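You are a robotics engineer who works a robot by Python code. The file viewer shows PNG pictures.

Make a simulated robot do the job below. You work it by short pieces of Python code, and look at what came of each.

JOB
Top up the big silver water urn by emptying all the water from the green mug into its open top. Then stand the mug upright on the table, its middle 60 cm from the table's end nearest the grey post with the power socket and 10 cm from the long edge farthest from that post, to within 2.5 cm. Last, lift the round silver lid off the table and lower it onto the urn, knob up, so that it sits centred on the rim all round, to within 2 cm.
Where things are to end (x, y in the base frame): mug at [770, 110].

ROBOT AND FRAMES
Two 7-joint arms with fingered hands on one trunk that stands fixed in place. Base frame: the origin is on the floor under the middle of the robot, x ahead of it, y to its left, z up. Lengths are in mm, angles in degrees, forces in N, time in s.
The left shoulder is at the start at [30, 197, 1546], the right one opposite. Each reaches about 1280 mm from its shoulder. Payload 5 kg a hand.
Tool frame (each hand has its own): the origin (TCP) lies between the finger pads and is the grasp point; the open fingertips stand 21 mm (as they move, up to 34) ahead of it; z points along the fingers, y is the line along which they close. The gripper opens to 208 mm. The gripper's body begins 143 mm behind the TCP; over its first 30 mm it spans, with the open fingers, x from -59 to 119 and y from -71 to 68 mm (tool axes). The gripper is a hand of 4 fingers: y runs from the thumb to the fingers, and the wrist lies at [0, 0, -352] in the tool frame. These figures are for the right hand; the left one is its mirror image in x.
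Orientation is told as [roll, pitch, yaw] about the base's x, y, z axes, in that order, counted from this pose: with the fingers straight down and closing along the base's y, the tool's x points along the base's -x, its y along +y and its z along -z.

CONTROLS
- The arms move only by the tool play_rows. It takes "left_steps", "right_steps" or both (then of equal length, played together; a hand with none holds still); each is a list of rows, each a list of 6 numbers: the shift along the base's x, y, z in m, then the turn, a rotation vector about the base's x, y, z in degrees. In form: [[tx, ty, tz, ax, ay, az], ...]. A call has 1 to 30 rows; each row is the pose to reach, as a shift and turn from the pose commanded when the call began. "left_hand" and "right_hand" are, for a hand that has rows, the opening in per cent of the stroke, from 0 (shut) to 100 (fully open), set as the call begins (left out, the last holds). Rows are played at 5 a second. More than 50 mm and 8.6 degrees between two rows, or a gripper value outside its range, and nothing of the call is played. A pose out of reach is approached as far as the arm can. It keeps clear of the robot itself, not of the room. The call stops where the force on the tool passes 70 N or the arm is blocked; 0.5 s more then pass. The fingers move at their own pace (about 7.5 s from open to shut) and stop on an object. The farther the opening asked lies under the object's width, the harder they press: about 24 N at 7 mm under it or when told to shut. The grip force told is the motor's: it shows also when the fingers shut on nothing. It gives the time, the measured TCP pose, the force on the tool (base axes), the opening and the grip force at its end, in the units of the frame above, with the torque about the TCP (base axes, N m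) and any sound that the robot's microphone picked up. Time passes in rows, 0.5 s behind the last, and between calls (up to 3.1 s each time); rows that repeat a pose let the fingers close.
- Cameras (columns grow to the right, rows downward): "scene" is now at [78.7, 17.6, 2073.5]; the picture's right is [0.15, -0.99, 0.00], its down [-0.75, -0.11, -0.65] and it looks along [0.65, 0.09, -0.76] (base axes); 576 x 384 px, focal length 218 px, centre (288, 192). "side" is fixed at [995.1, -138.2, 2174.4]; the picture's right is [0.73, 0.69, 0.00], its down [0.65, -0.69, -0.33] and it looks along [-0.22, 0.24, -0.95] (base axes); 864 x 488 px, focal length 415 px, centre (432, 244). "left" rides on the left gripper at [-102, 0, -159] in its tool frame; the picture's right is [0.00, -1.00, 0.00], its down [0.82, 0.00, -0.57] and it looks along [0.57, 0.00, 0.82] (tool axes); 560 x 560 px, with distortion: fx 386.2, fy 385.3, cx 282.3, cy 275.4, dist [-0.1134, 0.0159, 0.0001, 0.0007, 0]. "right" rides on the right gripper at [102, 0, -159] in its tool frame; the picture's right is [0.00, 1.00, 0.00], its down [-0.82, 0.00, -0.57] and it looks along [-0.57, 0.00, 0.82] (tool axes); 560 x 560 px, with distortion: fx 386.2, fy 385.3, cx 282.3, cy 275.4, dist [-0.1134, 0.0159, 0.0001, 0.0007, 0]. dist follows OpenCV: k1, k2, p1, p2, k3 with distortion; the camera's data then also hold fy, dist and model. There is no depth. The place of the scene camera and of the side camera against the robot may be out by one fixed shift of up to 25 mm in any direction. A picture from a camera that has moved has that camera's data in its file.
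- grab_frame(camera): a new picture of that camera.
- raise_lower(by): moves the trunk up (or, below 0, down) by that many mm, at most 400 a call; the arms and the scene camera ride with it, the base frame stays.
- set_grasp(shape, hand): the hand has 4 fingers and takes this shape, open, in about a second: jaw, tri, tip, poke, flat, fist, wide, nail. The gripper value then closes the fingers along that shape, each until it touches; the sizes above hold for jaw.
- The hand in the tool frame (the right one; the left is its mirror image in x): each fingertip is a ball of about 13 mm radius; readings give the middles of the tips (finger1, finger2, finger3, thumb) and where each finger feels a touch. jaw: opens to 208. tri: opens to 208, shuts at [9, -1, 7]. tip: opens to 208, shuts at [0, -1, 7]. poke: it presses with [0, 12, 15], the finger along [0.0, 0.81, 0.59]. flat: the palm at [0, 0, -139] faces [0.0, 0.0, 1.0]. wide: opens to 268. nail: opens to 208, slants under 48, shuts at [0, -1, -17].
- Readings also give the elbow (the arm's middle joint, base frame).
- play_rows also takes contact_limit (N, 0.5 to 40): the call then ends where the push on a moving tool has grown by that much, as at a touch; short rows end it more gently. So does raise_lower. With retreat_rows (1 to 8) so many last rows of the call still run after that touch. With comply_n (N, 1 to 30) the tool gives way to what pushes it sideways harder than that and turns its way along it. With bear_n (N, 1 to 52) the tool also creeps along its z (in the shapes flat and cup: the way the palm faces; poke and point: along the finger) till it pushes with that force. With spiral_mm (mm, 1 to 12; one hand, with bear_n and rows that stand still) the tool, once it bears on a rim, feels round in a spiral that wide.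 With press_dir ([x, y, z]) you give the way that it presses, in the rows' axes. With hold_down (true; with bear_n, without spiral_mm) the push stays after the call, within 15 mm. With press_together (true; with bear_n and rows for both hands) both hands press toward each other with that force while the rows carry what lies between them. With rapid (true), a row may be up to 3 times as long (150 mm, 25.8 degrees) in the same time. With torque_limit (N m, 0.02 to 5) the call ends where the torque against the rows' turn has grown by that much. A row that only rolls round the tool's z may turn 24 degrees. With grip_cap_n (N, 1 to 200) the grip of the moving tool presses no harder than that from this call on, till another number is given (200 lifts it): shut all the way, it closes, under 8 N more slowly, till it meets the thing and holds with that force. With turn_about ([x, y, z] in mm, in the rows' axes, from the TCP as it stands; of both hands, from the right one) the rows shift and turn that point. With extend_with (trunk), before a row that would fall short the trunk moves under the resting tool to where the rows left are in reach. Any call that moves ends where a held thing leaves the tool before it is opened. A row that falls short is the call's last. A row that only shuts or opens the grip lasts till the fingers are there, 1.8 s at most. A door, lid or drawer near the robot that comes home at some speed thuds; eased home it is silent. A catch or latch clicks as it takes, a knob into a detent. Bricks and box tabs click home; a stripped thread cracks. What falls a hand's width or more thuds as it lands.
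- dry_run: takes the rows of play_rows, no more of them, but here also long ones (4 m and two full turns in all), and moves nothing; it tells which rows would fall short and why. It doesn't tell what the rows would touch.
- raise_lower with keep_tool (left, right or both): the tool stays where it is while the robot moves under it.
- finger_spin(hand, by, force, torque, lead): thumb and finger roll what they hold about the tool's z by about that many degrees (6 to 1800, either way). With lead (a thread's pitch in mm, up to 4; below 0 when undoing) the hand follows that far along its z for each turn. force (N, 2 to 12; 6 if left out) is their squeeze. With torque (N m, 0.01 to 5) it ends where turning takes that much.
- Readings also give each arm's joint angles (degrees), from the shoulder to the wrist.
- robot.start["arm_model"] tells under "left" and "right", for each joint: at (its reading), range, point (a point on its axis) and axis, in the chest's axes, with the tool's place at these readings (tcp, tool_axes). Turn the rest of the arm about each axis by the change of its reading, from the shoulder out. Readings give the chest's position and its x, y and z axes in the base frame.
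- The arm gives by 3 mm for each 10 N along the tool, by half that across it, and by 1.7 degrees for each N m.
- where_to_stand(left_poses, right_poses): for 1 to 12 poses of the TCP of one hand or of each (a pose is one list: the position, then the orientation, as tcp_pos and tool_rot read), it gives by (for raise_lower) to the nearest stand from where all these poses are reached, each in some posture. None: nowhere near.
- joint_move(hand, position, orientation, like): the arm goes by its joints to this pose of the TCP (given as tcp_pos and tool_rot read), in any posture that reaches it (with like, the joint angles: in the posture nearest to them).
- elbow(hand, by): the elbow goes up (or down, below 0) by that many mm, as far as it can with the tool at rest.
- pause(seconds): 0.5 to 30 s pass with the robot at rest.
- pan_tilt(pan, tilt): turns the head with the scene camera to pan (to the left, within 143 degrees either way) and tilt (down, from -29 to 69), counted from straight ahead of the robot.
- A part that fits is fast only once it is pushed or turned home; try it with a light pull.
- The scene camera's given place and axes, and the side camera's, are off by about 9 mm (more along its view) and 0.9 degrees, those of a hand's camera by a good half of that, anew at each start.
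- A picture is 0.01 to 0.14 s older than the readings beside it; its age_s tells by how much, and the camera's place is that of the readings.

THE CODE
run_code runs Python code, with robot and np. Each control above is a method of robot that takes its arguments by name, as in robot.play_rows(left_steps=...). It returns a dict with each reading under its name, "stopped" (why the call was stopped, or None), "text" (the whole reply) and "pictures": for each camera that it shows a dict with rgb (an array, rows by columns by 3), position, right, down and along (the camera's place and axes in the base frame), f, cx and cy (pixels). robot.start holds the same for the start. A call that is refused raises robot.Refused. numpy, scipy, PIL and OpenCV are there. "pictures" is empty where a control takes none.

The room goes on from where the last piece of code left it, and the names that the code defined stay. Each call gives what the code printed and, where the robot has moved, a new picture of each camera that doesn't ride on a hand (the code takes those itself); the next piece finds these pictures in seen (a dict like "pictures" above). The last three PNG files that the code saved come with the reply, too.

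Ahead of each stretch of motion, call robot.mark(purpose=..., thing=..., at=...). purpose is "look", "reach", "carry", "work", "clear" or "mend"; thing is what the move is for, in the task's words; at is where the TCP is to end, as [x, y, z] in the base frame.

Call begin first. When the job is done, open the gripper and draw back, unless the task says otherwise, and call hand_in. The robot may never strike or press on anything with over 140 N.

Request:
begin()

```text
The code runs in /workdir/runs/start0.
clock: 0.0
left_tcp_pos: [581.5, 409.1, 1469.2]
left_tool_rot: [-0.2, 0.1, 0.0]
left_force: [1.0, -1.3, -0.1]
left_moment: [0.03, -0.03, 0.02]
left_opening: 207.8
left_finger_force: 0.1
left_shape: jaw
left_fingertips: [[-36.2, 116.4, 7.3], [0.3, 116.6, 7.9], [37.4, 117.5, 8.3], [-0.3, -120.1, 6.6]]
left_joint angles: [8.7, 10.6, -2.1, 101.8, -21.3, 65.1, 87.8]
left_elbow: [159.2, 372.4, 1973.9]
right_tcp_pos: [651.7, -29.6, 1423.4]
right_tool_rot: [-0.1, 0.1, 0.0]
right_force: [0.9, -0.3, -1.2]
right_moment: [0.01, 0.02, -0.02]
right_opening: 207.9
right_finger_force: 0.1
right_shape: jaw
right_fingertips: [[37.1, 116.1, 9.2], [-0.5, 116.9, 8.6], [-37.0, 116.1, 9.0], [0.2, -118.7, 6.2]]
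right_joint angles: [-19.9, 30.3, 1.5, 96.0, -22.0, 62.8, -57.1]
right_elbow: [293.9, -239.5, 1946.4]
trunk travel left (down, up): [-398.0, 92.0]
chest position: [5.1, 3.2, 1544.7]
chest axes: [[1.0, 0.0, -0.0035], [0.0, 1.0, -0.0013], [0.0035, 0.0013, 1.0]]
head pan, tilt: [8.4, 49.1]
at 0 s; pictures: scene, side
```

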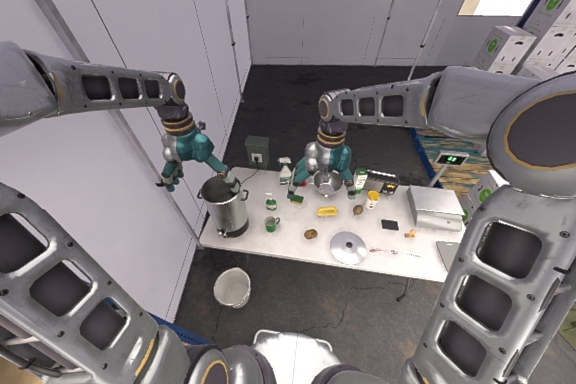

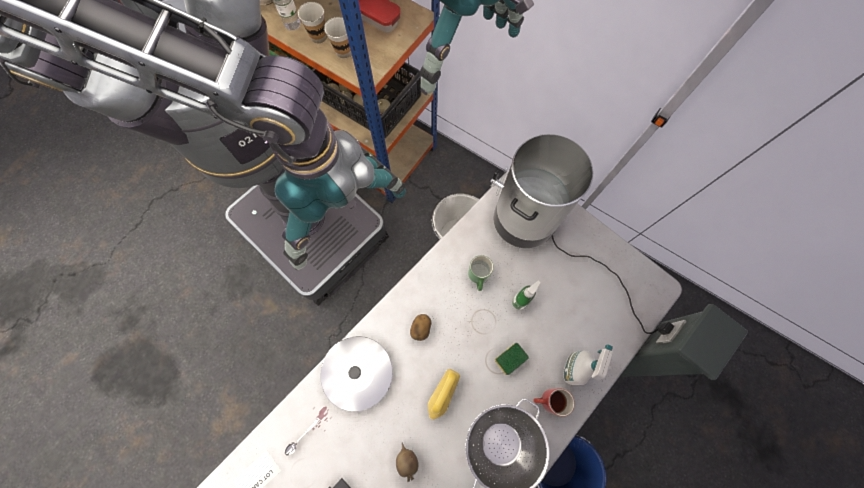

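```python
from PIL import Image
import json
print(robot.start.keys())
P={}
for c in ['scene','side','left','right']:
    r=robot.grab_frame(camera=c)
    p=r['pictures'][c]; P[c]=p
    print(c,{k:v for k,v in p.items() if k!='rgb'})
    Image.fromarray(p['rgb']).save(f'{c}0.png')
print(robot.start['arm_model'])
Image.fromarray(P['scene']['rgb']).crop((180,120,480,320)).resize((1500,1000),Image.LANCZOS).save('a.png')
```

```text
dict_keys(['stopped', 'text', 'clock', 'left_tcp_pos', 'left_tool_rot', 'left_force', 'left_moment', 'left_opening', 'left_finger_force', 'left_shape', 'left_fingertips', 'left_joint angles', 'left_elbow', 'right_tcp_pos', 'right_tool_rot', 'right_force', 'right_moment', 'right_opening', 'right_finger_force', 'right_shape', 'right_fingertips', 'right_joint angles', 'right_elbow', 'trunk travel left (down, up)', 'chest position', 'chest axes', 'head pan, tilt', 'pictures', 'arm_model'])
scene {'position': array([  78.7,   17.6, 2073.5]), 'right': array([ 1.455e-01, -9.894e-01,  7.000e-04]), 'down': array([-0.7501, -0.1108, -0.652 ]), 'along': array([ 0.6451,  0.0943, -0.7582]), 'f': 218.1, 'cx': 288.0, 'cy': 192.0, 'age_s': 0.047}
side {'position': array([ 995.1, -138.2, 2174.4]), 'right': array([0.7282, 0.6854, 0.    ]), 'down': array([ 0.648 , -0.6885, -0.3256]), 'along': array([-0.2231,  0.2371, -0.9455]), 'f': 415.2, 'cx': 432.0, 'cy': 244.0, 'age_s': 0.039}
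left {'position': array([ 682.8,  409.6, 1626.9]), 'right': array([ 0.0046, -1.    ,  0.0011]), 'down': array([-0.8199, -0.0031,  0.5725]), 'along': array([-0.5725, -0.0035, -0.8199]), 'f': 386.2, 'cx': 282.3, 'cy': 275.4, 'fy': 385.3, 'dist': array([-1.134e-01,  1.590e-02,  1.000e-04,  7.000e-04,  0.000e+00]), 'model': 'radial', 'age_s': 0.029}
right {'position': array([ 549.8,  -28.3, 1583.6]), 'right': array([ 6.6e-03,  1.0e+00, -6.0e-04]), 'down': array([ 0.8206, -0.0051,  0.5714]), 'along': array([ 0.5714, -0.0043, -0.8206]), 'f': 386.2, 'cx': 282.3, 'cy': 275.4, 'fy': 385.3, 'dist': array([-1.134e-01,  1.590e-02,  1.000e-04,  7.000e-04,  0.000e+00]), 'model': 'radial', 'age_s': 0.036}
{'left': {'at': [8.71, 10.58, -2.11, 101.85, -21.35, 65.11, 87.84], 'range': [[-129.0, 129.0], [-84.0, 118.0], [-147.0, 147.0], [2.0, 147.0], [-164.0, 164.0], [-115.0, 115.0], [-172.0, 172.0]], 'point': [[25.1, 134.1, -165.2], [24.5, 194.9, 2.1], [50.1, 246.9, 133.4], [151.5, 372.9, 429.8], [296.0, 394.1, 407.6], [569.0, 404.5, 282.9], [569.4, 404.6, 212.9]], 'axis': [[-0.0033, 0.3417, 0.9398], [-0.1503, 0.929, -0.3383], [-0.1783, -0.362, -0.915], [-0.186, 0.9255, -0.33], [-0.909, -0.0347, 0.4153], [-0.0375, 0.9993, 0.0013], [-0.0062, -0.0015, 1.0]], 'slides': [False, False, False, False, False, False, False], 'tcp': [571.1, 405.0, -69.3], 'tool_axes': [[-1.0, 0.0001, -0.0062], [0.0001, 1.0, 0.0015], [0.0062, 0.0015, -1.0]]}, 'right': {'at': [-19.89, 30.35, 1.49, 96.0, -21.98, 62.83, -57.08], 'range': [[-129.0, 129.0], [-84.0, 118.0], [-147.0, 147.0], [2.0, 147.0], [-164.0, 164.0], [-115.0, 115.0], [-172.0, 172.0]], 'point': [[25.1, -137.6, -165.6], [24.5, -198.8, 1.6], [92.3, -218.3, 126.6], [285.0, -243.3, 402.7], [414.8, -178.6, 374.7], [640.0, -33.3, 239.2], [640.5, -33.2, 169.2]],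 'axis': [[0.0033, 0.3441, -0.9389], [-0.3413, 0.8829, 0.3224], [0.472, -0.1356, 0.8711], [-0.3624, 0.8709, 0.3319], [0.7499, 0.4839, -0.451], [-0.5432, 0.8396, -0.0023], [0.0065, 0.0014, -1.0]], 'slides': [False, False, False, False, False, False, False], 'tcp': [642.3, -32.8, -112.9], 'tool_axes': [[-1.0, 0.0002, -0.0065], [0.0002, 1.0, 0.0014], [0.0065, 0.0014, -1.0]]}}
at 0 s; pictures: left0.png, right0.png, a.png
```

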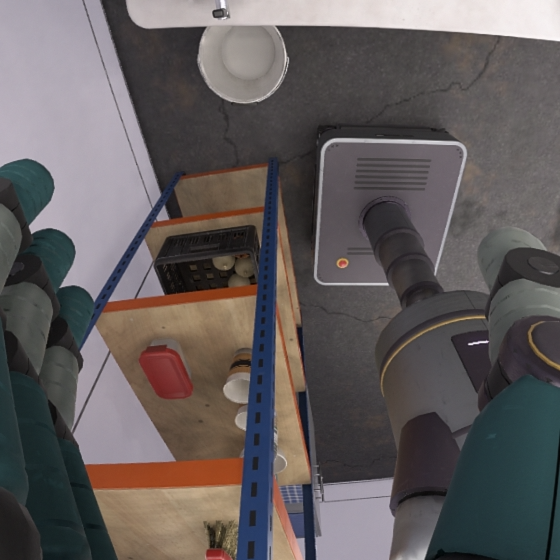

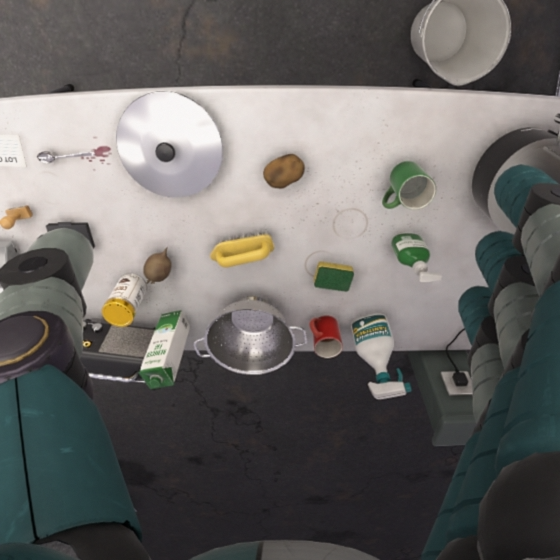

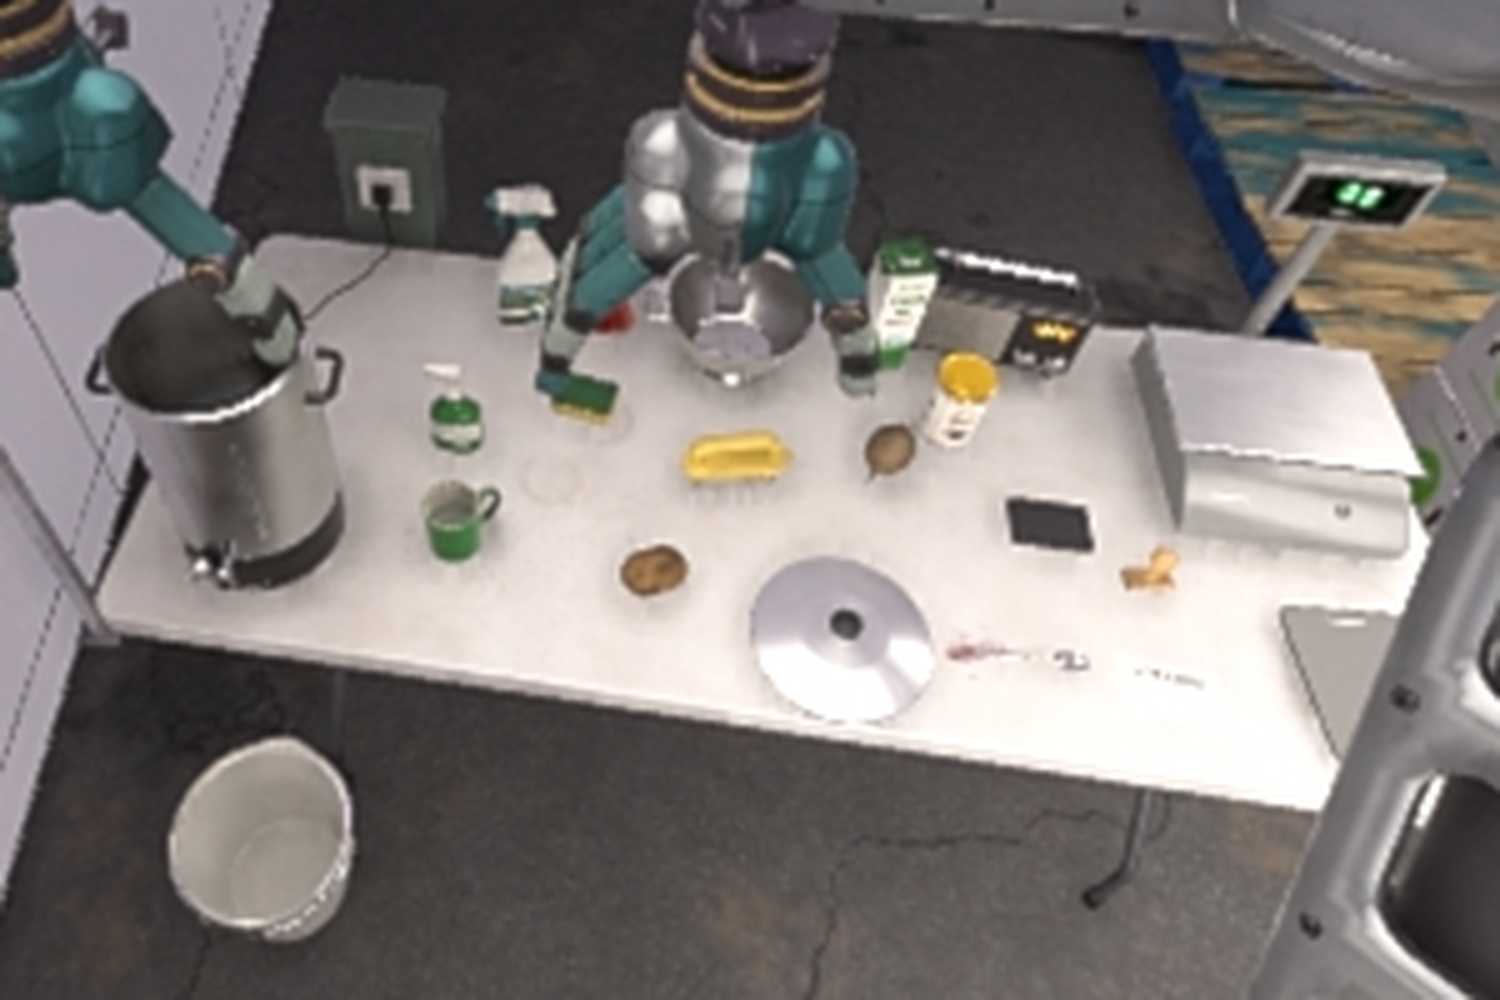

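```python
import cv2
from PIL import ImageDraw
def zoom(p,box,s,name,grid=20):
    im=Image.fromarray(p['rgb']).crop(box).resize(((box[2]-box[0])*s,(box[3]-box[1])*s),Image.BICUBIC)
    d=ImageDraw.Draw(im)
    if grid:
      for x in range((box[0]//grid+1)*grid,box[2],grid):
        X=(x-box[0])*s; d.line([(X,0),(X,8)],fill='red'); d.text((X+2,8),str(x),fill='red')
      for y in range((box[1]//grid+1)*grid,box[3],grid):
        Y=(y-box[1])*s; d.line([(0,Y),(8,Y)],fill='red'); d.text((10,Y-4),str(y),fill='red')
    if name: im.save(name)
    return im
def avg(cam,n=6):
    ps=[robot.grab_frame(camera=cam)['pictures'][cam] for i in range(n)]
    p=dict(ps[-1]); p['rgb']=np.mean([q['rgb'].astype(float) for q in ps],0).round().astype(np.uint8); return p
for c in ['scene','side','right','left']: P[c]=avg(c)
zoom(P['side'],(420,110,620,330),5,'a.png')
zoom(P['right'],(350,110,560,300),5,'b.png')
zoom(P['scene'],(190,160,300,260),10,'c.png',10)
```

```text
at 0 s; pictures: a.png, b.png, c.png
```

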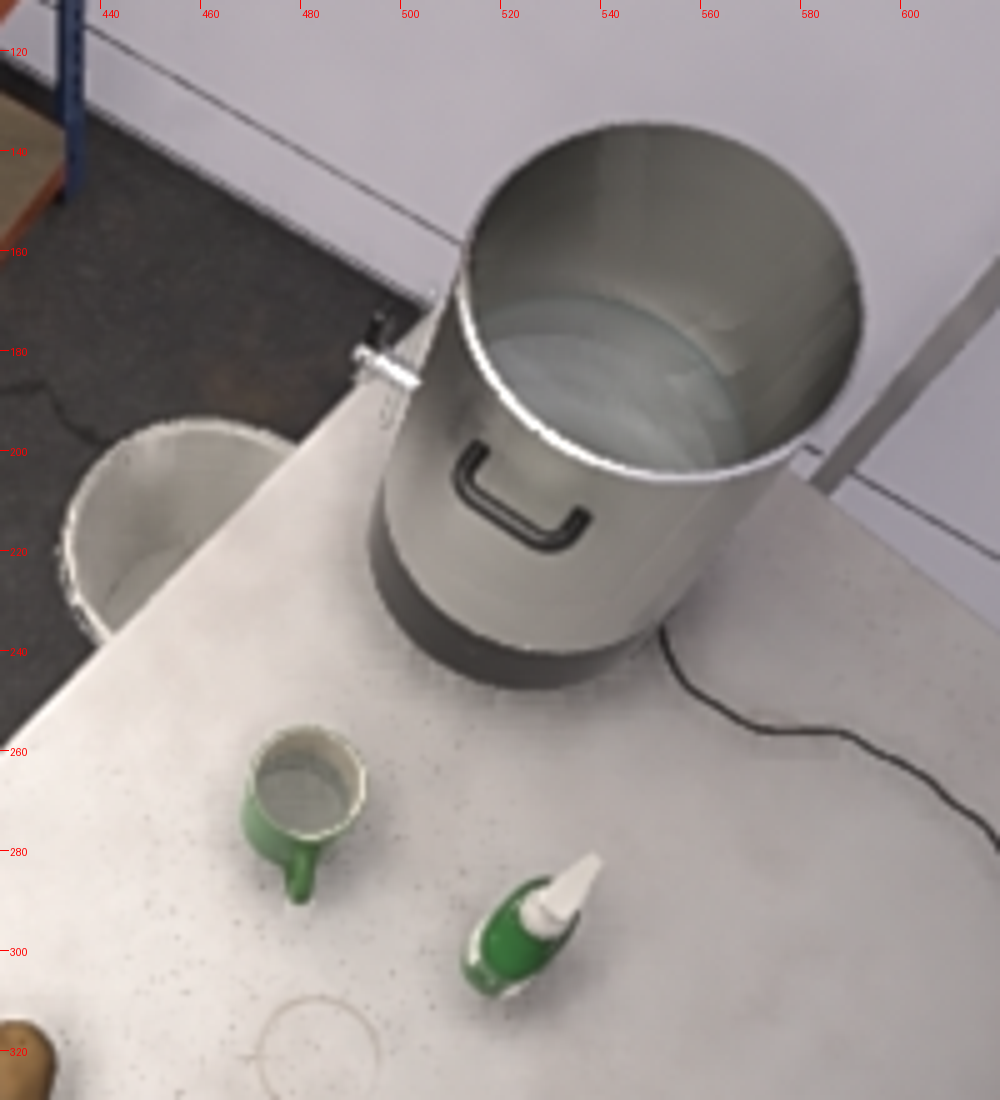

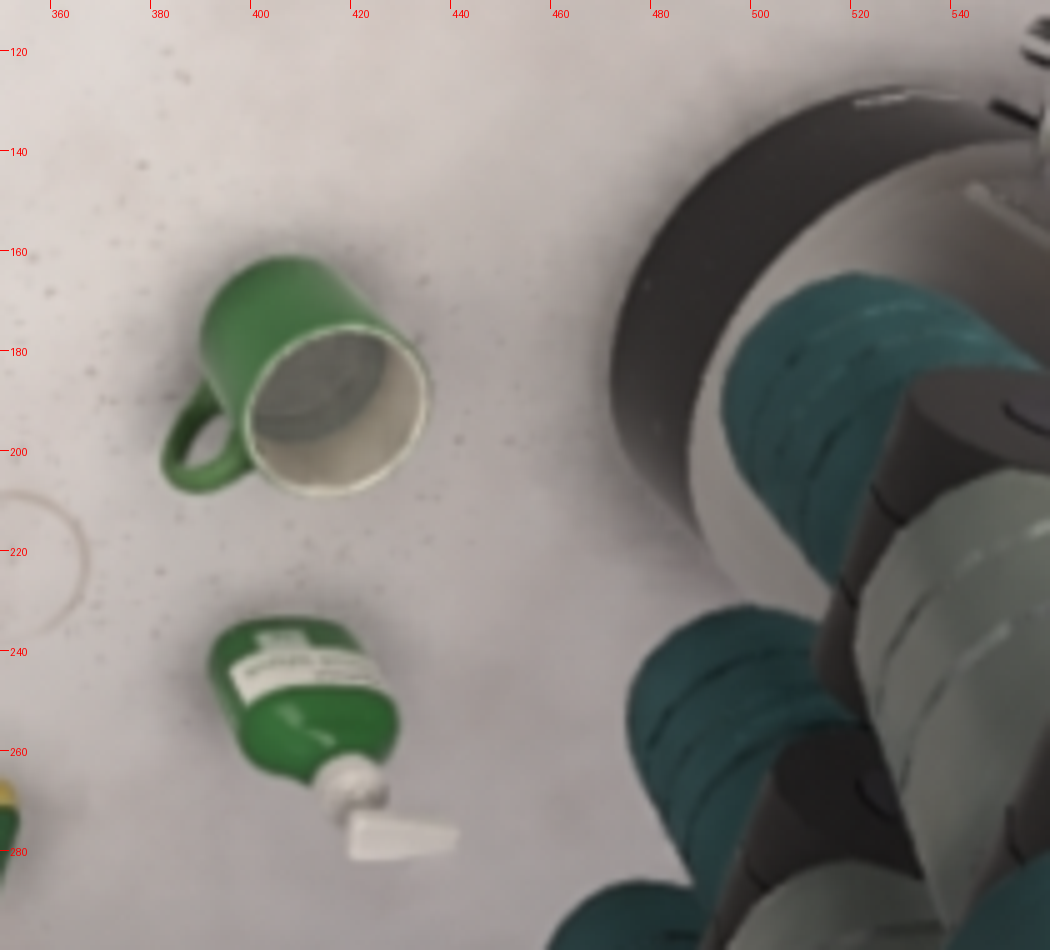

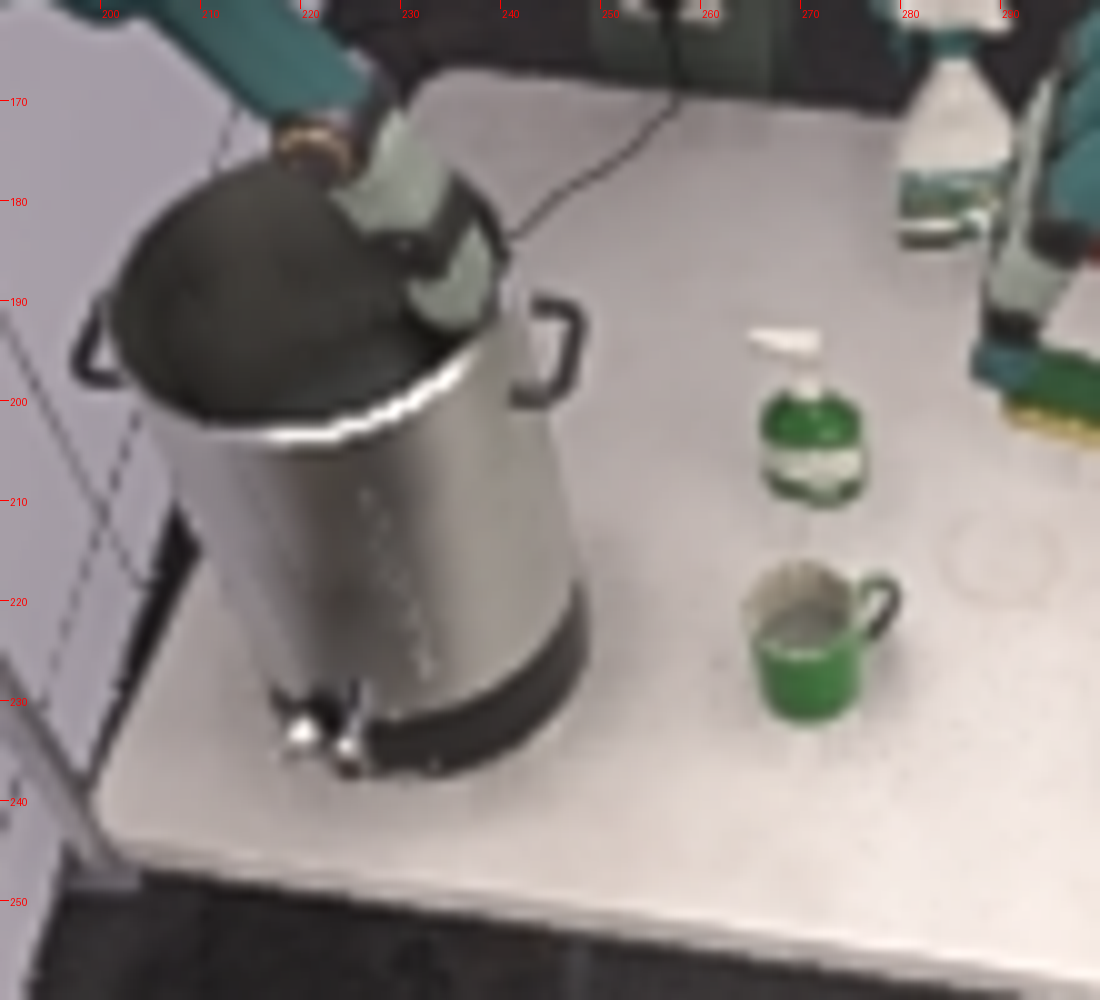

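```python
from scipy.spatial.transform import Rotation as Rot
from scipy.optimize import least_squares
np.set_printoptions(precision=1,suppress=True,linewidth=160)
def ray(p,u,v):
    if 'dist' in p:
        K=np.array([[p['f'],0,p['cx']],[0,p['fy'],p['cy']],[0,0,1]])
        x,y=cv2.undistortPointsIter(np.array([[[u,v]]],float),K,np.array(p['dist']),None,None,(3,50,1e-9))[0,0]
    else: x,y=(u-p['cx'])/p['f'],(v-p['cy'])/p['f']
    d=x*np.array(p['right'])+y*np.array(p['down'])+np.array(p['along']); return d/np.linalg.norm(d)
def proj(p,X):
    X=np.atleast_2d(X)-p['position']; z=X@p['along']; x=X@p['right']/z; y=X@p['down']/z
    if 'dist' in p:
        k1,k2,p1,p2,k3=p['dist']; r2=x*x+y*y; f=1+k1*r2+k2*r2*r2
        x,y=x*f+2*p1*x*y+p2*(r2+2*x*x), y*f+p1*(r2+2*y*y)+2*p2*x*y
    return np.stack([p['cx']+p['f']*x,p['cy']+p.get('fy',p['f'])*y],1)
def onz(p,u,v,z):
    d=ray(p,u,v); return p['position']+d*(z-p['position'][2])/d[2]
def tri(obs):
    A=np.zeros((3,3));b=np.zeros(3)
    for p,u,v in obs:
        d=ray(p,u,v);M=np.eye(3)-np.outer(d,d);A+=M;b+=M@p['position']
    X=np.linalg.solve(A,b)
    return X,[round(float(np.linalg.norm(np.cross(X-p['position'],ray(p,u,v)))),1) for p,u,v in obs]
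S,D,R_=P['scene'],P['side'],P['right']
print('ring',tri([(S,290.2,215.7),(D,483.6,321.5),(R_,350,222.8)]))
print('mugrim',tri([(S,270.1,220.8),(D,481.4,266.4),(R_,417.3,191.8)]))
zoom(P['side'],(270,300,470,488),5,'a.png')
zoom(P['right'],(90,70,320,290),5,'b.png')
zoom(P['scene'],(280,185,400,275),10,'c.png',10)
```

```text
ring (array([978.1, 133.4, 751.2]), [1.7, 2.4, 2.8])
mugrim (array([855.6, 249.8, 844.6]), [1.9, 0.9, 2.6])
at 0 s; pictures: a.png, b.png, c.png
```

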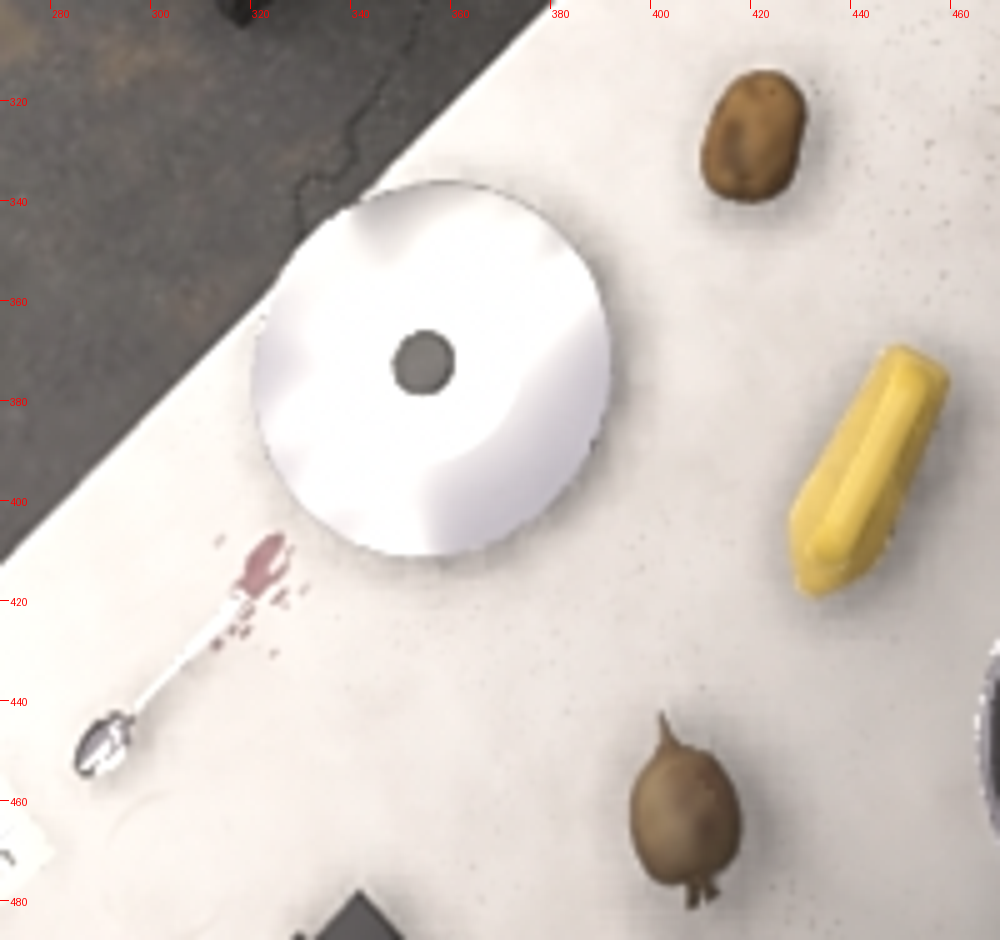

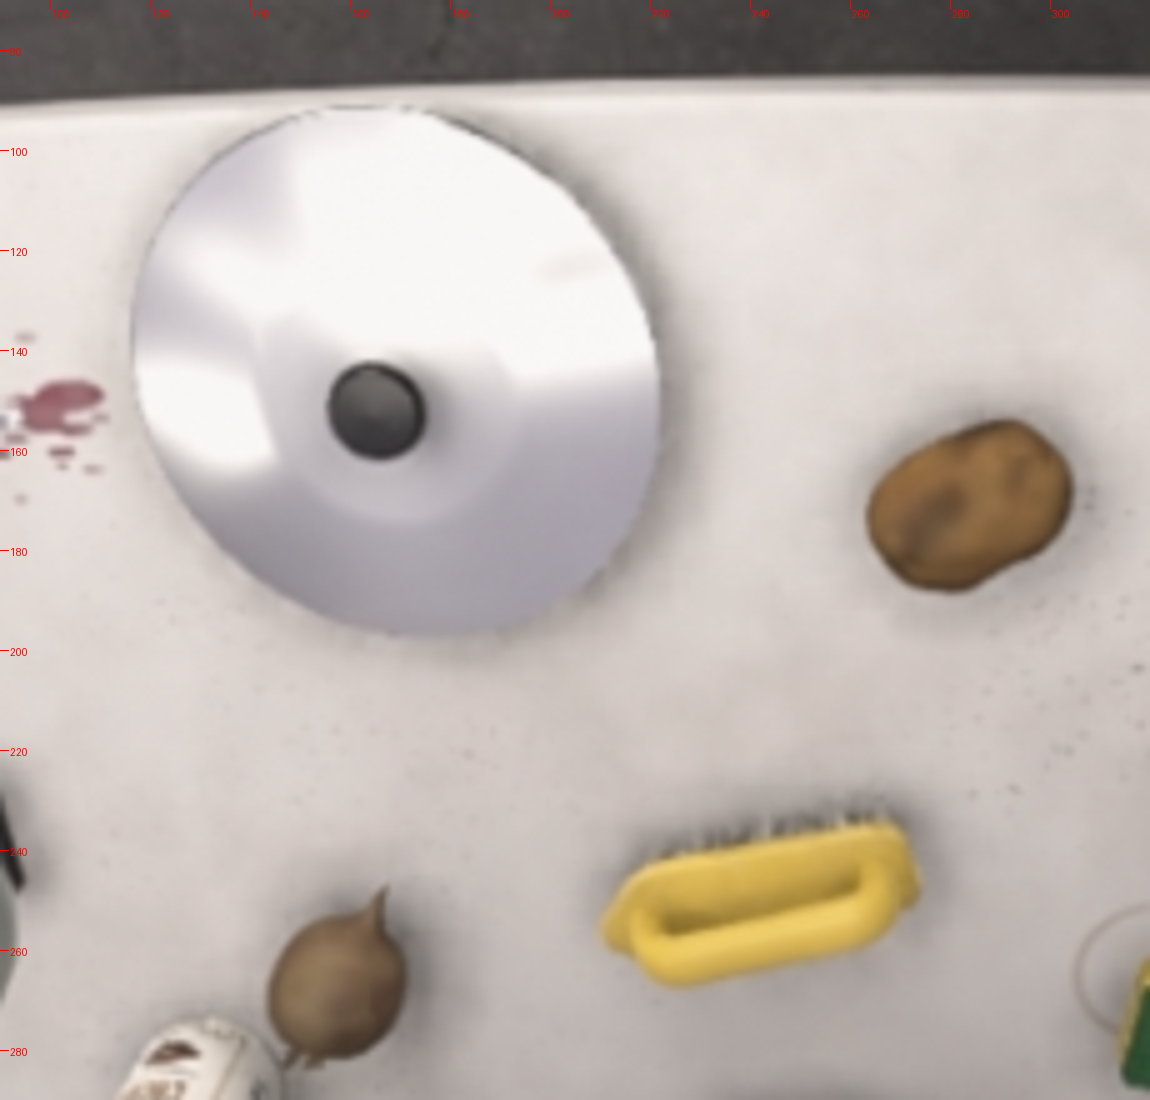

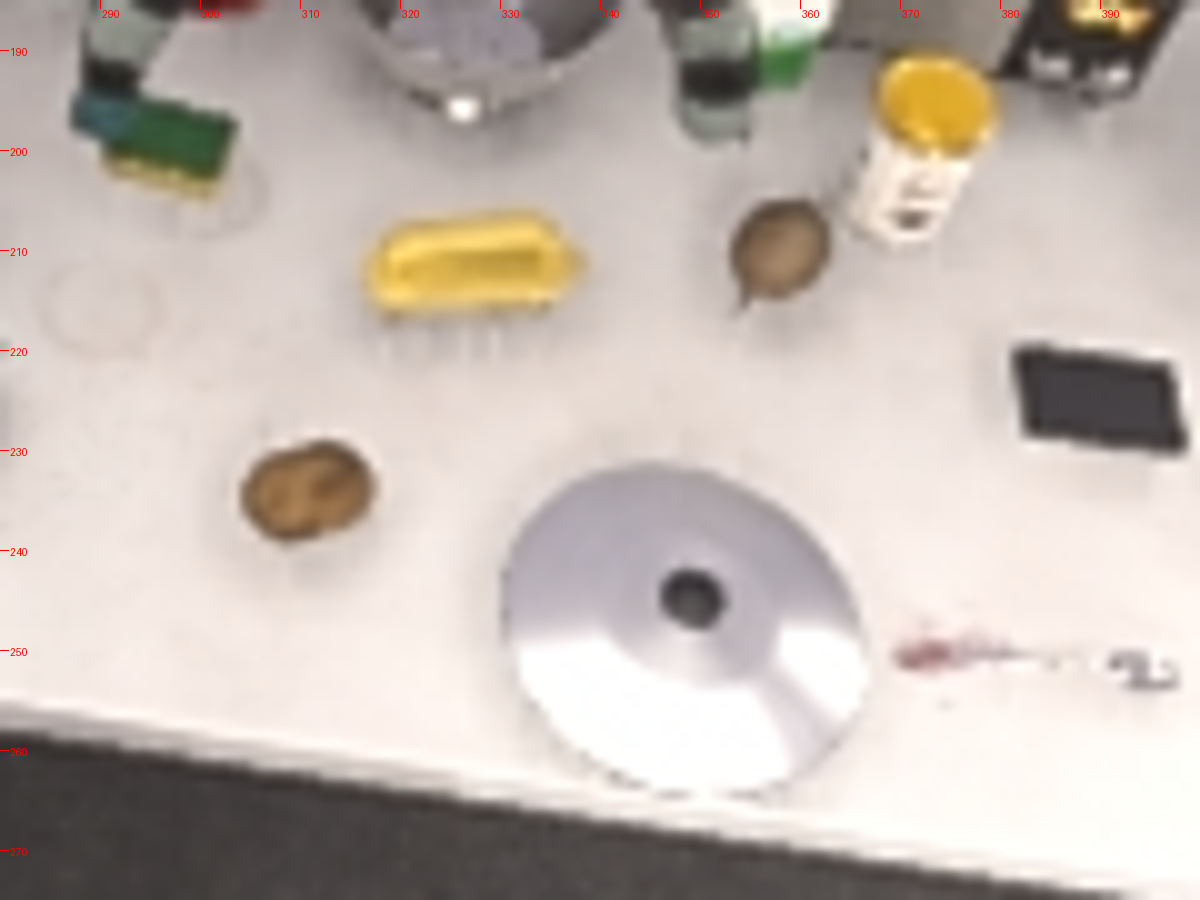

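```python
L_=P['left']
def zz(box,s): return lambda X,Y:(box[0]+X/s,box[1]+Y/s)
d1=zz((420,110),5); r1=zz((350,110),5); s1=zz((190,160),10)
d2=zz((270,300),5); r2=zz((90,70),5); s2=zz((280,185),10)
pts={
'knob':[(S,*s2(693,599)),(D,*d2(424,362)),(R_,*r2(377,411))],
'potato':[(S,*s2(308,491)),(D,*d2(753,136)),(R_,*r2(970,505))],
'beet':[(S,*s2(781,248)),(D,*d2(685,815)),(R_,*r2(337,985))],
'beettip':[(S,*s2(741,311)),(D,*d2(661,712)),(R_,*r2(386,887))],
'stain':[(S,*s2(925,656)),(D,*d2(263,565)),(R_,*r2(62,405))],
'soapnozzle':[(S,*s1(750,335)),(D,*d1(598,856)),(R_,*r1(459,838))],
'soapcollar':[(S,*s1(808,385)),(D,*d1(543,913)),(R_,*r1(352,786))],
}
for k,v in pts.items(): print(k,tri(v))
def circ(pts3):
    pts3=np.array(pts3);A=np.c_[2*pts3[:,:2],np.ones(len(pts3))];b=(pts3[:,:2]**2).sum(1);s=np.linalg.lstsq(A,b,rcond=None)[0];r=np.sqrt(s[2]+s[0]**2+s[1]**2)
    return np.array([s[0],s[1],r,np.std(np.linalg.norm(pts3[:,:2]-s[:2],axis=1))])
urnD=[(650,122),(560,142),(495,195),(461,280),(490,378),(570,448),(690,480),(790,450),(850,380),(864,310),(830,215),(750,145)]
urnS=[(110,315),(125,370),(190,422),(290,437),(400,405),(470,350),(505,270),(480,200),(265,165),(170,215)]
for z in [1050,1075,1100,1125,1150]:
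    print(z,circ([onz(D,*d1(*q),z) for q in urnD]),circ([onz(S,*s1(*q),z) for q in urnS]))
print('urn base',circ([onz(D,*d1(*q),750) for q in [(370,550),(385,600),(440,662),(520,689),(590,678)]]),circ([onz(R_,*r1(*q),750) for q in [(610,380),(625,290),(680,200),(760,130),(860,92),(900,87)]]),circ([onz(S,*s1(*q),750) for q in [(588,650),(560,710),(500,757),(420,778),(370,775)]]))
for z in [840,845,850]:
  print('mug',z,circ([onz(D,*d1(*q),z) for q in [(308,725),(262,745),(248,782),(270,826),(310,840),(352,820),(367,780),(350,742)]]),circ([onz(R_,*r1(*q),z) for q in [(350,324),(280,352),(243,420),(270,478),(325,495),(395,467),(431,400),(408,345)]]))
print('mugbase',circ([onz(R_,*r1(*q),752) for q in [(201,345),(212,305),(245,270),(290,256),(322,267)]]))
for z in [750,760,770]:
  print('lid',z,circ([onz(D,*d2(*q),z) for q in [(440,180),(340,210),(285,265),(251,380),(300,505),(420,557),(540,510),(611,370),(570,245)]]),circ([onz(R_,*r2(*q),z) for q in [(360,104),(220,152),(132,340),(200,535),(440,636),(590,580),(662,400),(560,185)]]))
print('near edge R',[onz(R_,*r2(*q),750) for q in [(0,104),(500,86),(1100,75)]])
print('near edge D',[onz(D,*d2(*q),750) for q in [(0,566),(550,0)]],[onz(D,*d1(*q),750) for q in [(0,750),(300,443)]])
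print('near edge S',[onz(S,*s2(*q),750) for q in [(0,712),(1100,870)]])
print('end D',[onz(D,*d1(*q),750) for q in [(830,497),(1000,625)]])
print('end S',[onz(S,*s1(*q),750) for q in [(95,790),(200,555),(410,100)]])
zoom(P['left'],(100,0,340,120),5,'a.png')
zoom(P['side'],(560,190,780,390),5,'b.png')
```

```text
knob (array([ 786. , -275.8,  789.1]), [2.0, 0.9, 1.4])
potato (array([838. , -27.1, 772. ]), [0.4, 0.3, 0.3])
beet (array([1088.1, -351.6,  773. ]), [3.8, 3.6, 1.7])
beettip (array([1038.7, -322.8,  757.6]), [4.8, 3.0, 2.0])
stain (array([ 794. , -436.7,  738.2]), [1.8, 0.6, 1.4])
soapnozzle (array([1026.3,  316.9,  913.4]), [2.2, 1.7, 3.4])
soapcollar (array([1024.7,  279.2,  871. ]), [0.7, 1.2, 1.2])
1050 [832.2 572.7 122.4   1.1] [916.  564.3 120.1   0.9]
1075 [835.8 556.9 119.7   1. ] [895.5 550.9 117.1   0.9]
1100 [839.4 541.1 117.    1. ] [875.1 537.5 114.2   0.9]
1125 [843.1 525.3 114.2   1. ] [854.6 524.2 111.3   0.9]
1150 [846.7 509.5 111.5   1. ] [834.2 510.8 108.3   0.8]
urn base [841.2 523.6 111.7   0.2] [848.4 516.7 110.    0.3] [850.  519.9 108.7   0.5]
mug 840 [854.6 252.3  39.7   0.5] [858.9 249.4  38.6   0.5]
mug 845 [855.1 250.8  39.6   0.5] [856.8 247.5  38.3   0.5]
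mug 850 [855.6 249.4  39.4   0.5] [854.8 245.6  38.1   0.5]
mugbase [856.9 247.6  34.6   0.5]
lid 750 [ 783.3 -276.3  117.8    0.7] [ 789.4 -277.8  117.8    1.1]
lid 760 [ 784.8 -275.4  117.     0.7] [ 786.5 -274.8  116.4    1.1]
lid 770 [ 786.3 -274.4  116.1    0.7] [ 783.6 -271.8  115.     1.1]
near edge R [array([ 663. , -426.3,  750. ]), array([ 665.8, -215.8,  750. ]), array([665.5,  25.7, 750. ])]
near edge D [array([ 673.9, -548.9,  750. ]), array([668.4, -54.1, 750. ])] [array([669.2, 145.4, 750. ]), array([666.7, 474.9, 750. ])]
near edge S [array([662.3, 154.1, 750. ]), array([ 660.1, -525.4,  750. ])]
end D [array([984.2, 712.8, 750. ]), array([1135.6,  715.4,  750. ])]
end S [array([703.5, 712.3, 750. ]), array([896.8, 714.3, 750. ]), array([1383.3,  713.3,  750. ])]
at 0 s; pictures: a.png, b.png
```

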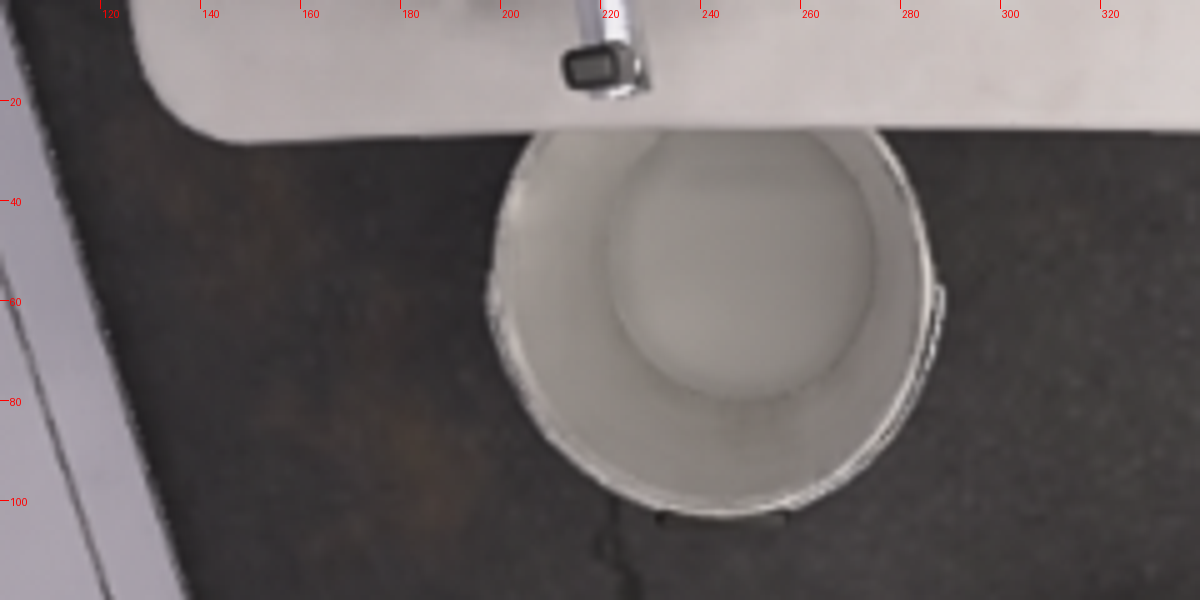

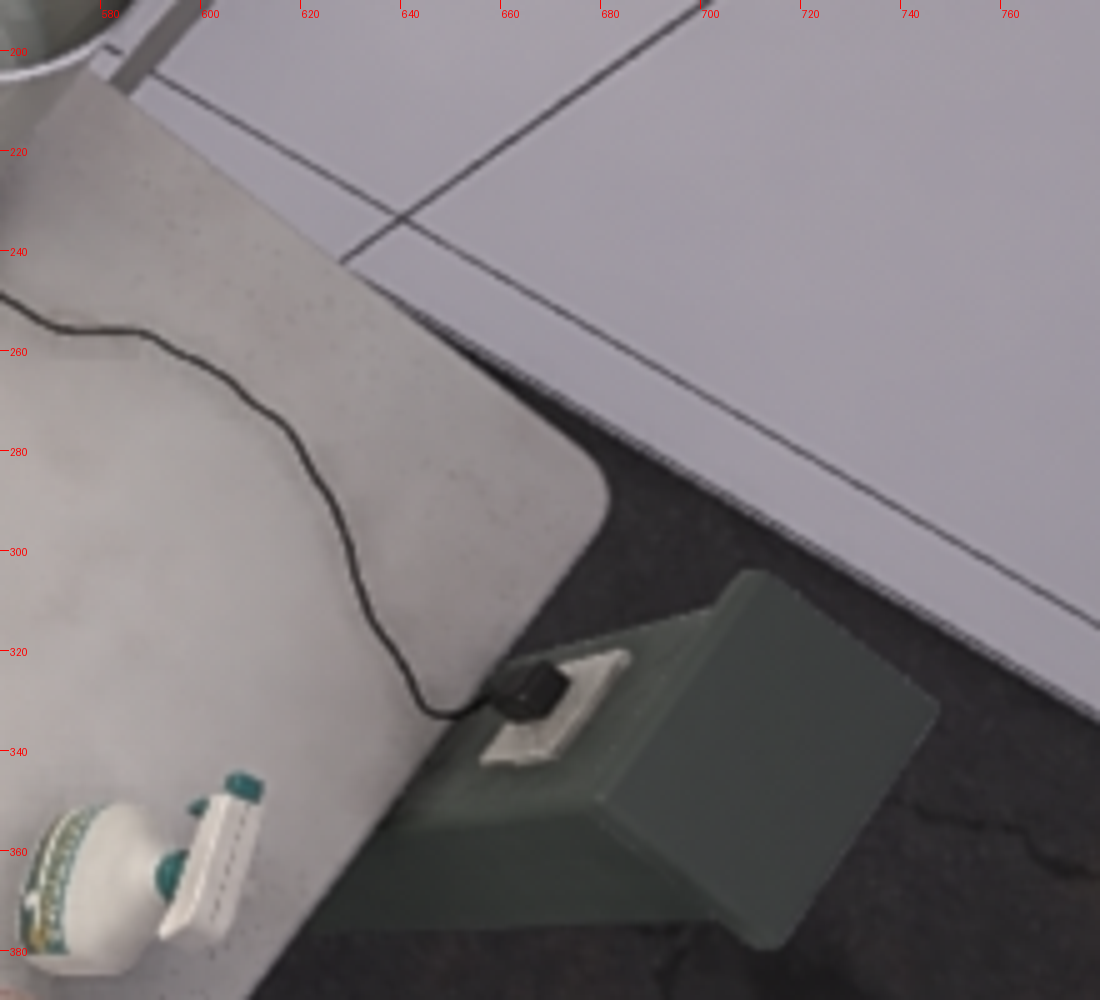

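```python
d3=zz((560,190),5)
print('wall floor',[onz(D,*d3(*q),0) for q in [(380,285),(1100,725)]],[onz(D,*d1(*q),0) for q in [(0,65),(430,300)]])
print('handle',tri([(D,*d1(298,903)),(R_,*r1(163,468)),(S,*s1(898,595))]))
print('urn handle',tri([(D,*d1(548,545)),(S,*s1(578,315))]),tri([(D,*d1(461,485)),(S,*s1(560,393))]))
print('shelf foot',onz(D,433,152,0),onz(L_,181,174,0))
print('shelf corner',tri([(D,368,88),(L_,262,290)]),tri([(D,434,18),(L_,102,308)]))
print('post dir', onz(L_,272,160,0),onz(L_,255,555,1200),onz(D,348,0,1200),onz(D,348,0,1000),onz(L_,255,555,1400))
AM=robot.start['arm_model']
def fk(side,q,chest=None,cax=None):
    m=AM[side]; Rm=np.eye(3); t=np.zeros(3); pts=[];axs=[]
    for i in range(7):
        p=np.array(m['point'][i]);a=np.array(m['axis'][i]);a=a/np.linalg.norm(a)
        pts.append(Rm@p+t);axs.append(Rm@a)
        Ri=Rot.from_rotvec(a*np.radians(q[i]-m['at'][i])).as_matrix()
        t=Rm@(p-Ri@p)+t; Rm=Rm@Ri
    C=np.array(cax if cax is not None else robot.start['chest axes']).T; c=np.array(chest if chest is not None else robot.start['chest position'])
    return C@(Rm@m['tcp']+t)+c, C@Rm@np.array(m['tool_axes']).T, np.array(pts)@C.T+c, np.array(axs)@C.T
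print(fk('left',robot.start['left_joint angles'])[:3])
R0=np.diag([-1.,1,-1])
def rpy2R(r): return Rot.from_euler('xyz',r,degrees=True).as_matrix()@R0
def R2rpy(R): return Rot.from_matrix(R@R0.T).as_euler('xyz',degrees=True)
for name,kw in [('L mug',dict(left_poses=[[850,250,805,0,-70,-10],[765,110,805,0,-70,-10]])),
  ('L lid',dict(left_poses=[[786,-275,795,0,0,-30]])),('L lid10',dict(left_poses=[[786,-275,795,0,-10,-30]])),('L urn',dict(left_poses=[[845,520,1190,0,0,20]])),
  ('L both',dict(left_poses=[[786,-275,795,0,0,-30],[845,520,1190,0,0,20]])),
  ('R urn',dict(right_poses=[[845,520,1190,0,0,40]])),('R urn30',dict(right_poses=[[845,520,1190,0,-30,40]])),('R urn40',dict(right_poses=[[845,520,1190,0,-40,40]]))]:
    print(name,robot.where_to_stand(**kw)['text'])
```

```text
wall floor [array([1314.8, 1166.8,    0. ]), array([2126.8, 1274.5,    0. ])] [array([-111.7,  930.2,    0. ]), array([ 483.5, 1042.7,    0. ])]
handle (array([902.1, 193.3, 802.6]), [1.5, 3.4, 2.0])
urn handle (array([ 888.1,  379. , 1085.4]), [0.1, 0.1]) (array([ 828.5,  373.7, 1085.4]), [0.0, 0.0])
shelf foot [ 86.5 836.    0. ] [ 90.5 851.    0. ]
shelf corner (array([123.2, 455.5, 910.2]), [14.0, 14.0]) (array([ 73. , 857.2, 917.4]), [12.4, 12.4])
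post dir [151.3 449.7   0. ] [-685.5  488.9 1200. ] [  24.5  511.8 1200. ] [-174.7  645.2 1000. ] [ -44.5  451.7 1400. ]
(array([ 576.5,  407.8, 1473.1]), array([[-1.,  0.,  0.],
       [ 0.,  1., -0.],
       [-0., -0., -1.]]), array([[  29.6,  137.1, 1379.2],
       [  29.6,  198.1, 1546.5],
       [  55.7,  250.3, 1677.6],
       [ 158.3,  376.6, 1973.4],
       [ 302.7,  397.8, 1950.8],
       [ 575.3,  408. , 1825.3],
       [ 575.6,  408. , 1755.3]]))
L mug by: -100.0
L lid by: None
L lid10 by: -300.0
L urn by: 0.0
L both by: None
R urn by: None
R urn30 by: None
R urn40 by: None
at 0 s; pictures: scene, side
```

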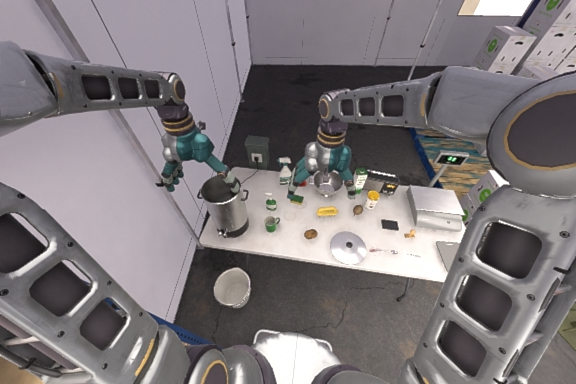

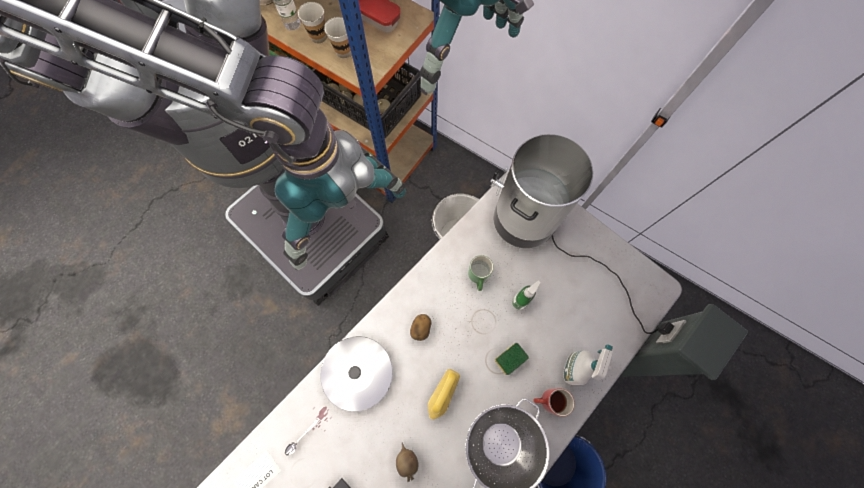

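```python
for z in [900,1200,1400,1500,1600,1700,1800]:
    print(z,proj(S,[148,450,z]),proj(D,[148,450,z]),proj(L_,[148,450,z]))
zoom(S,(100,270,300,384),6,'a.png')
zoom(D,(220,0,480,200),4,'b.png')
r=robot.dry_run(left_steps=[[0.1,-0.1,-0.5,0,-70,0]])
print(r.keys()); print(r['text'])
for t in [2,4,6,8,10,14]:
    print(t,robot.where_to_stand(left_poses=[[786,-275,790,0,-t,-30]])['text'])
```

```text
900 [[194.4 340.8]] [[374.1  98.1]] [[263.6 284.9]]
1200 [[166. 329.]] [[361.   32.5]] [[257.1 388.1]]
1400 [[135.  316.1]] [[348.3 -30.7]] [[250.  506.6]]
1500 [[112.7 306.9]] [[340.2 -71.6]] [[245.3 591.2]]
1600 [[ 82.9 294.5]] [[ 330.2 -121.3]] [[239.6 699.9]]
1700 [[ 40.7 277. ]] [[ 317.8 -183.2]] [[229.7 876.4]]
1800 [[-23.3 250.4]] [[ 302.  -262.2]] [[ 121.7 2331. ]]
dict_keys(['stopped', 'text', 'every row is in reach', 'left fingertips at the last pose, as now bent (base frame)', 'pictures'])
every row is in reach
left fingertips at the last pose, as now bent (base frame): [[700.0, 424.0, 1002.0], [688.0, 424.0, 967.0], [675.0, 424.0, 932.0], [686.0, 187.0, 968.0]]
2 by: None
4 by: -300.0
6 by: -300.0
8 by: -300.0
10 by: -300.0
14 by: -300.0
at 0 s; pictures: scene, side, a.png, b.png
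```

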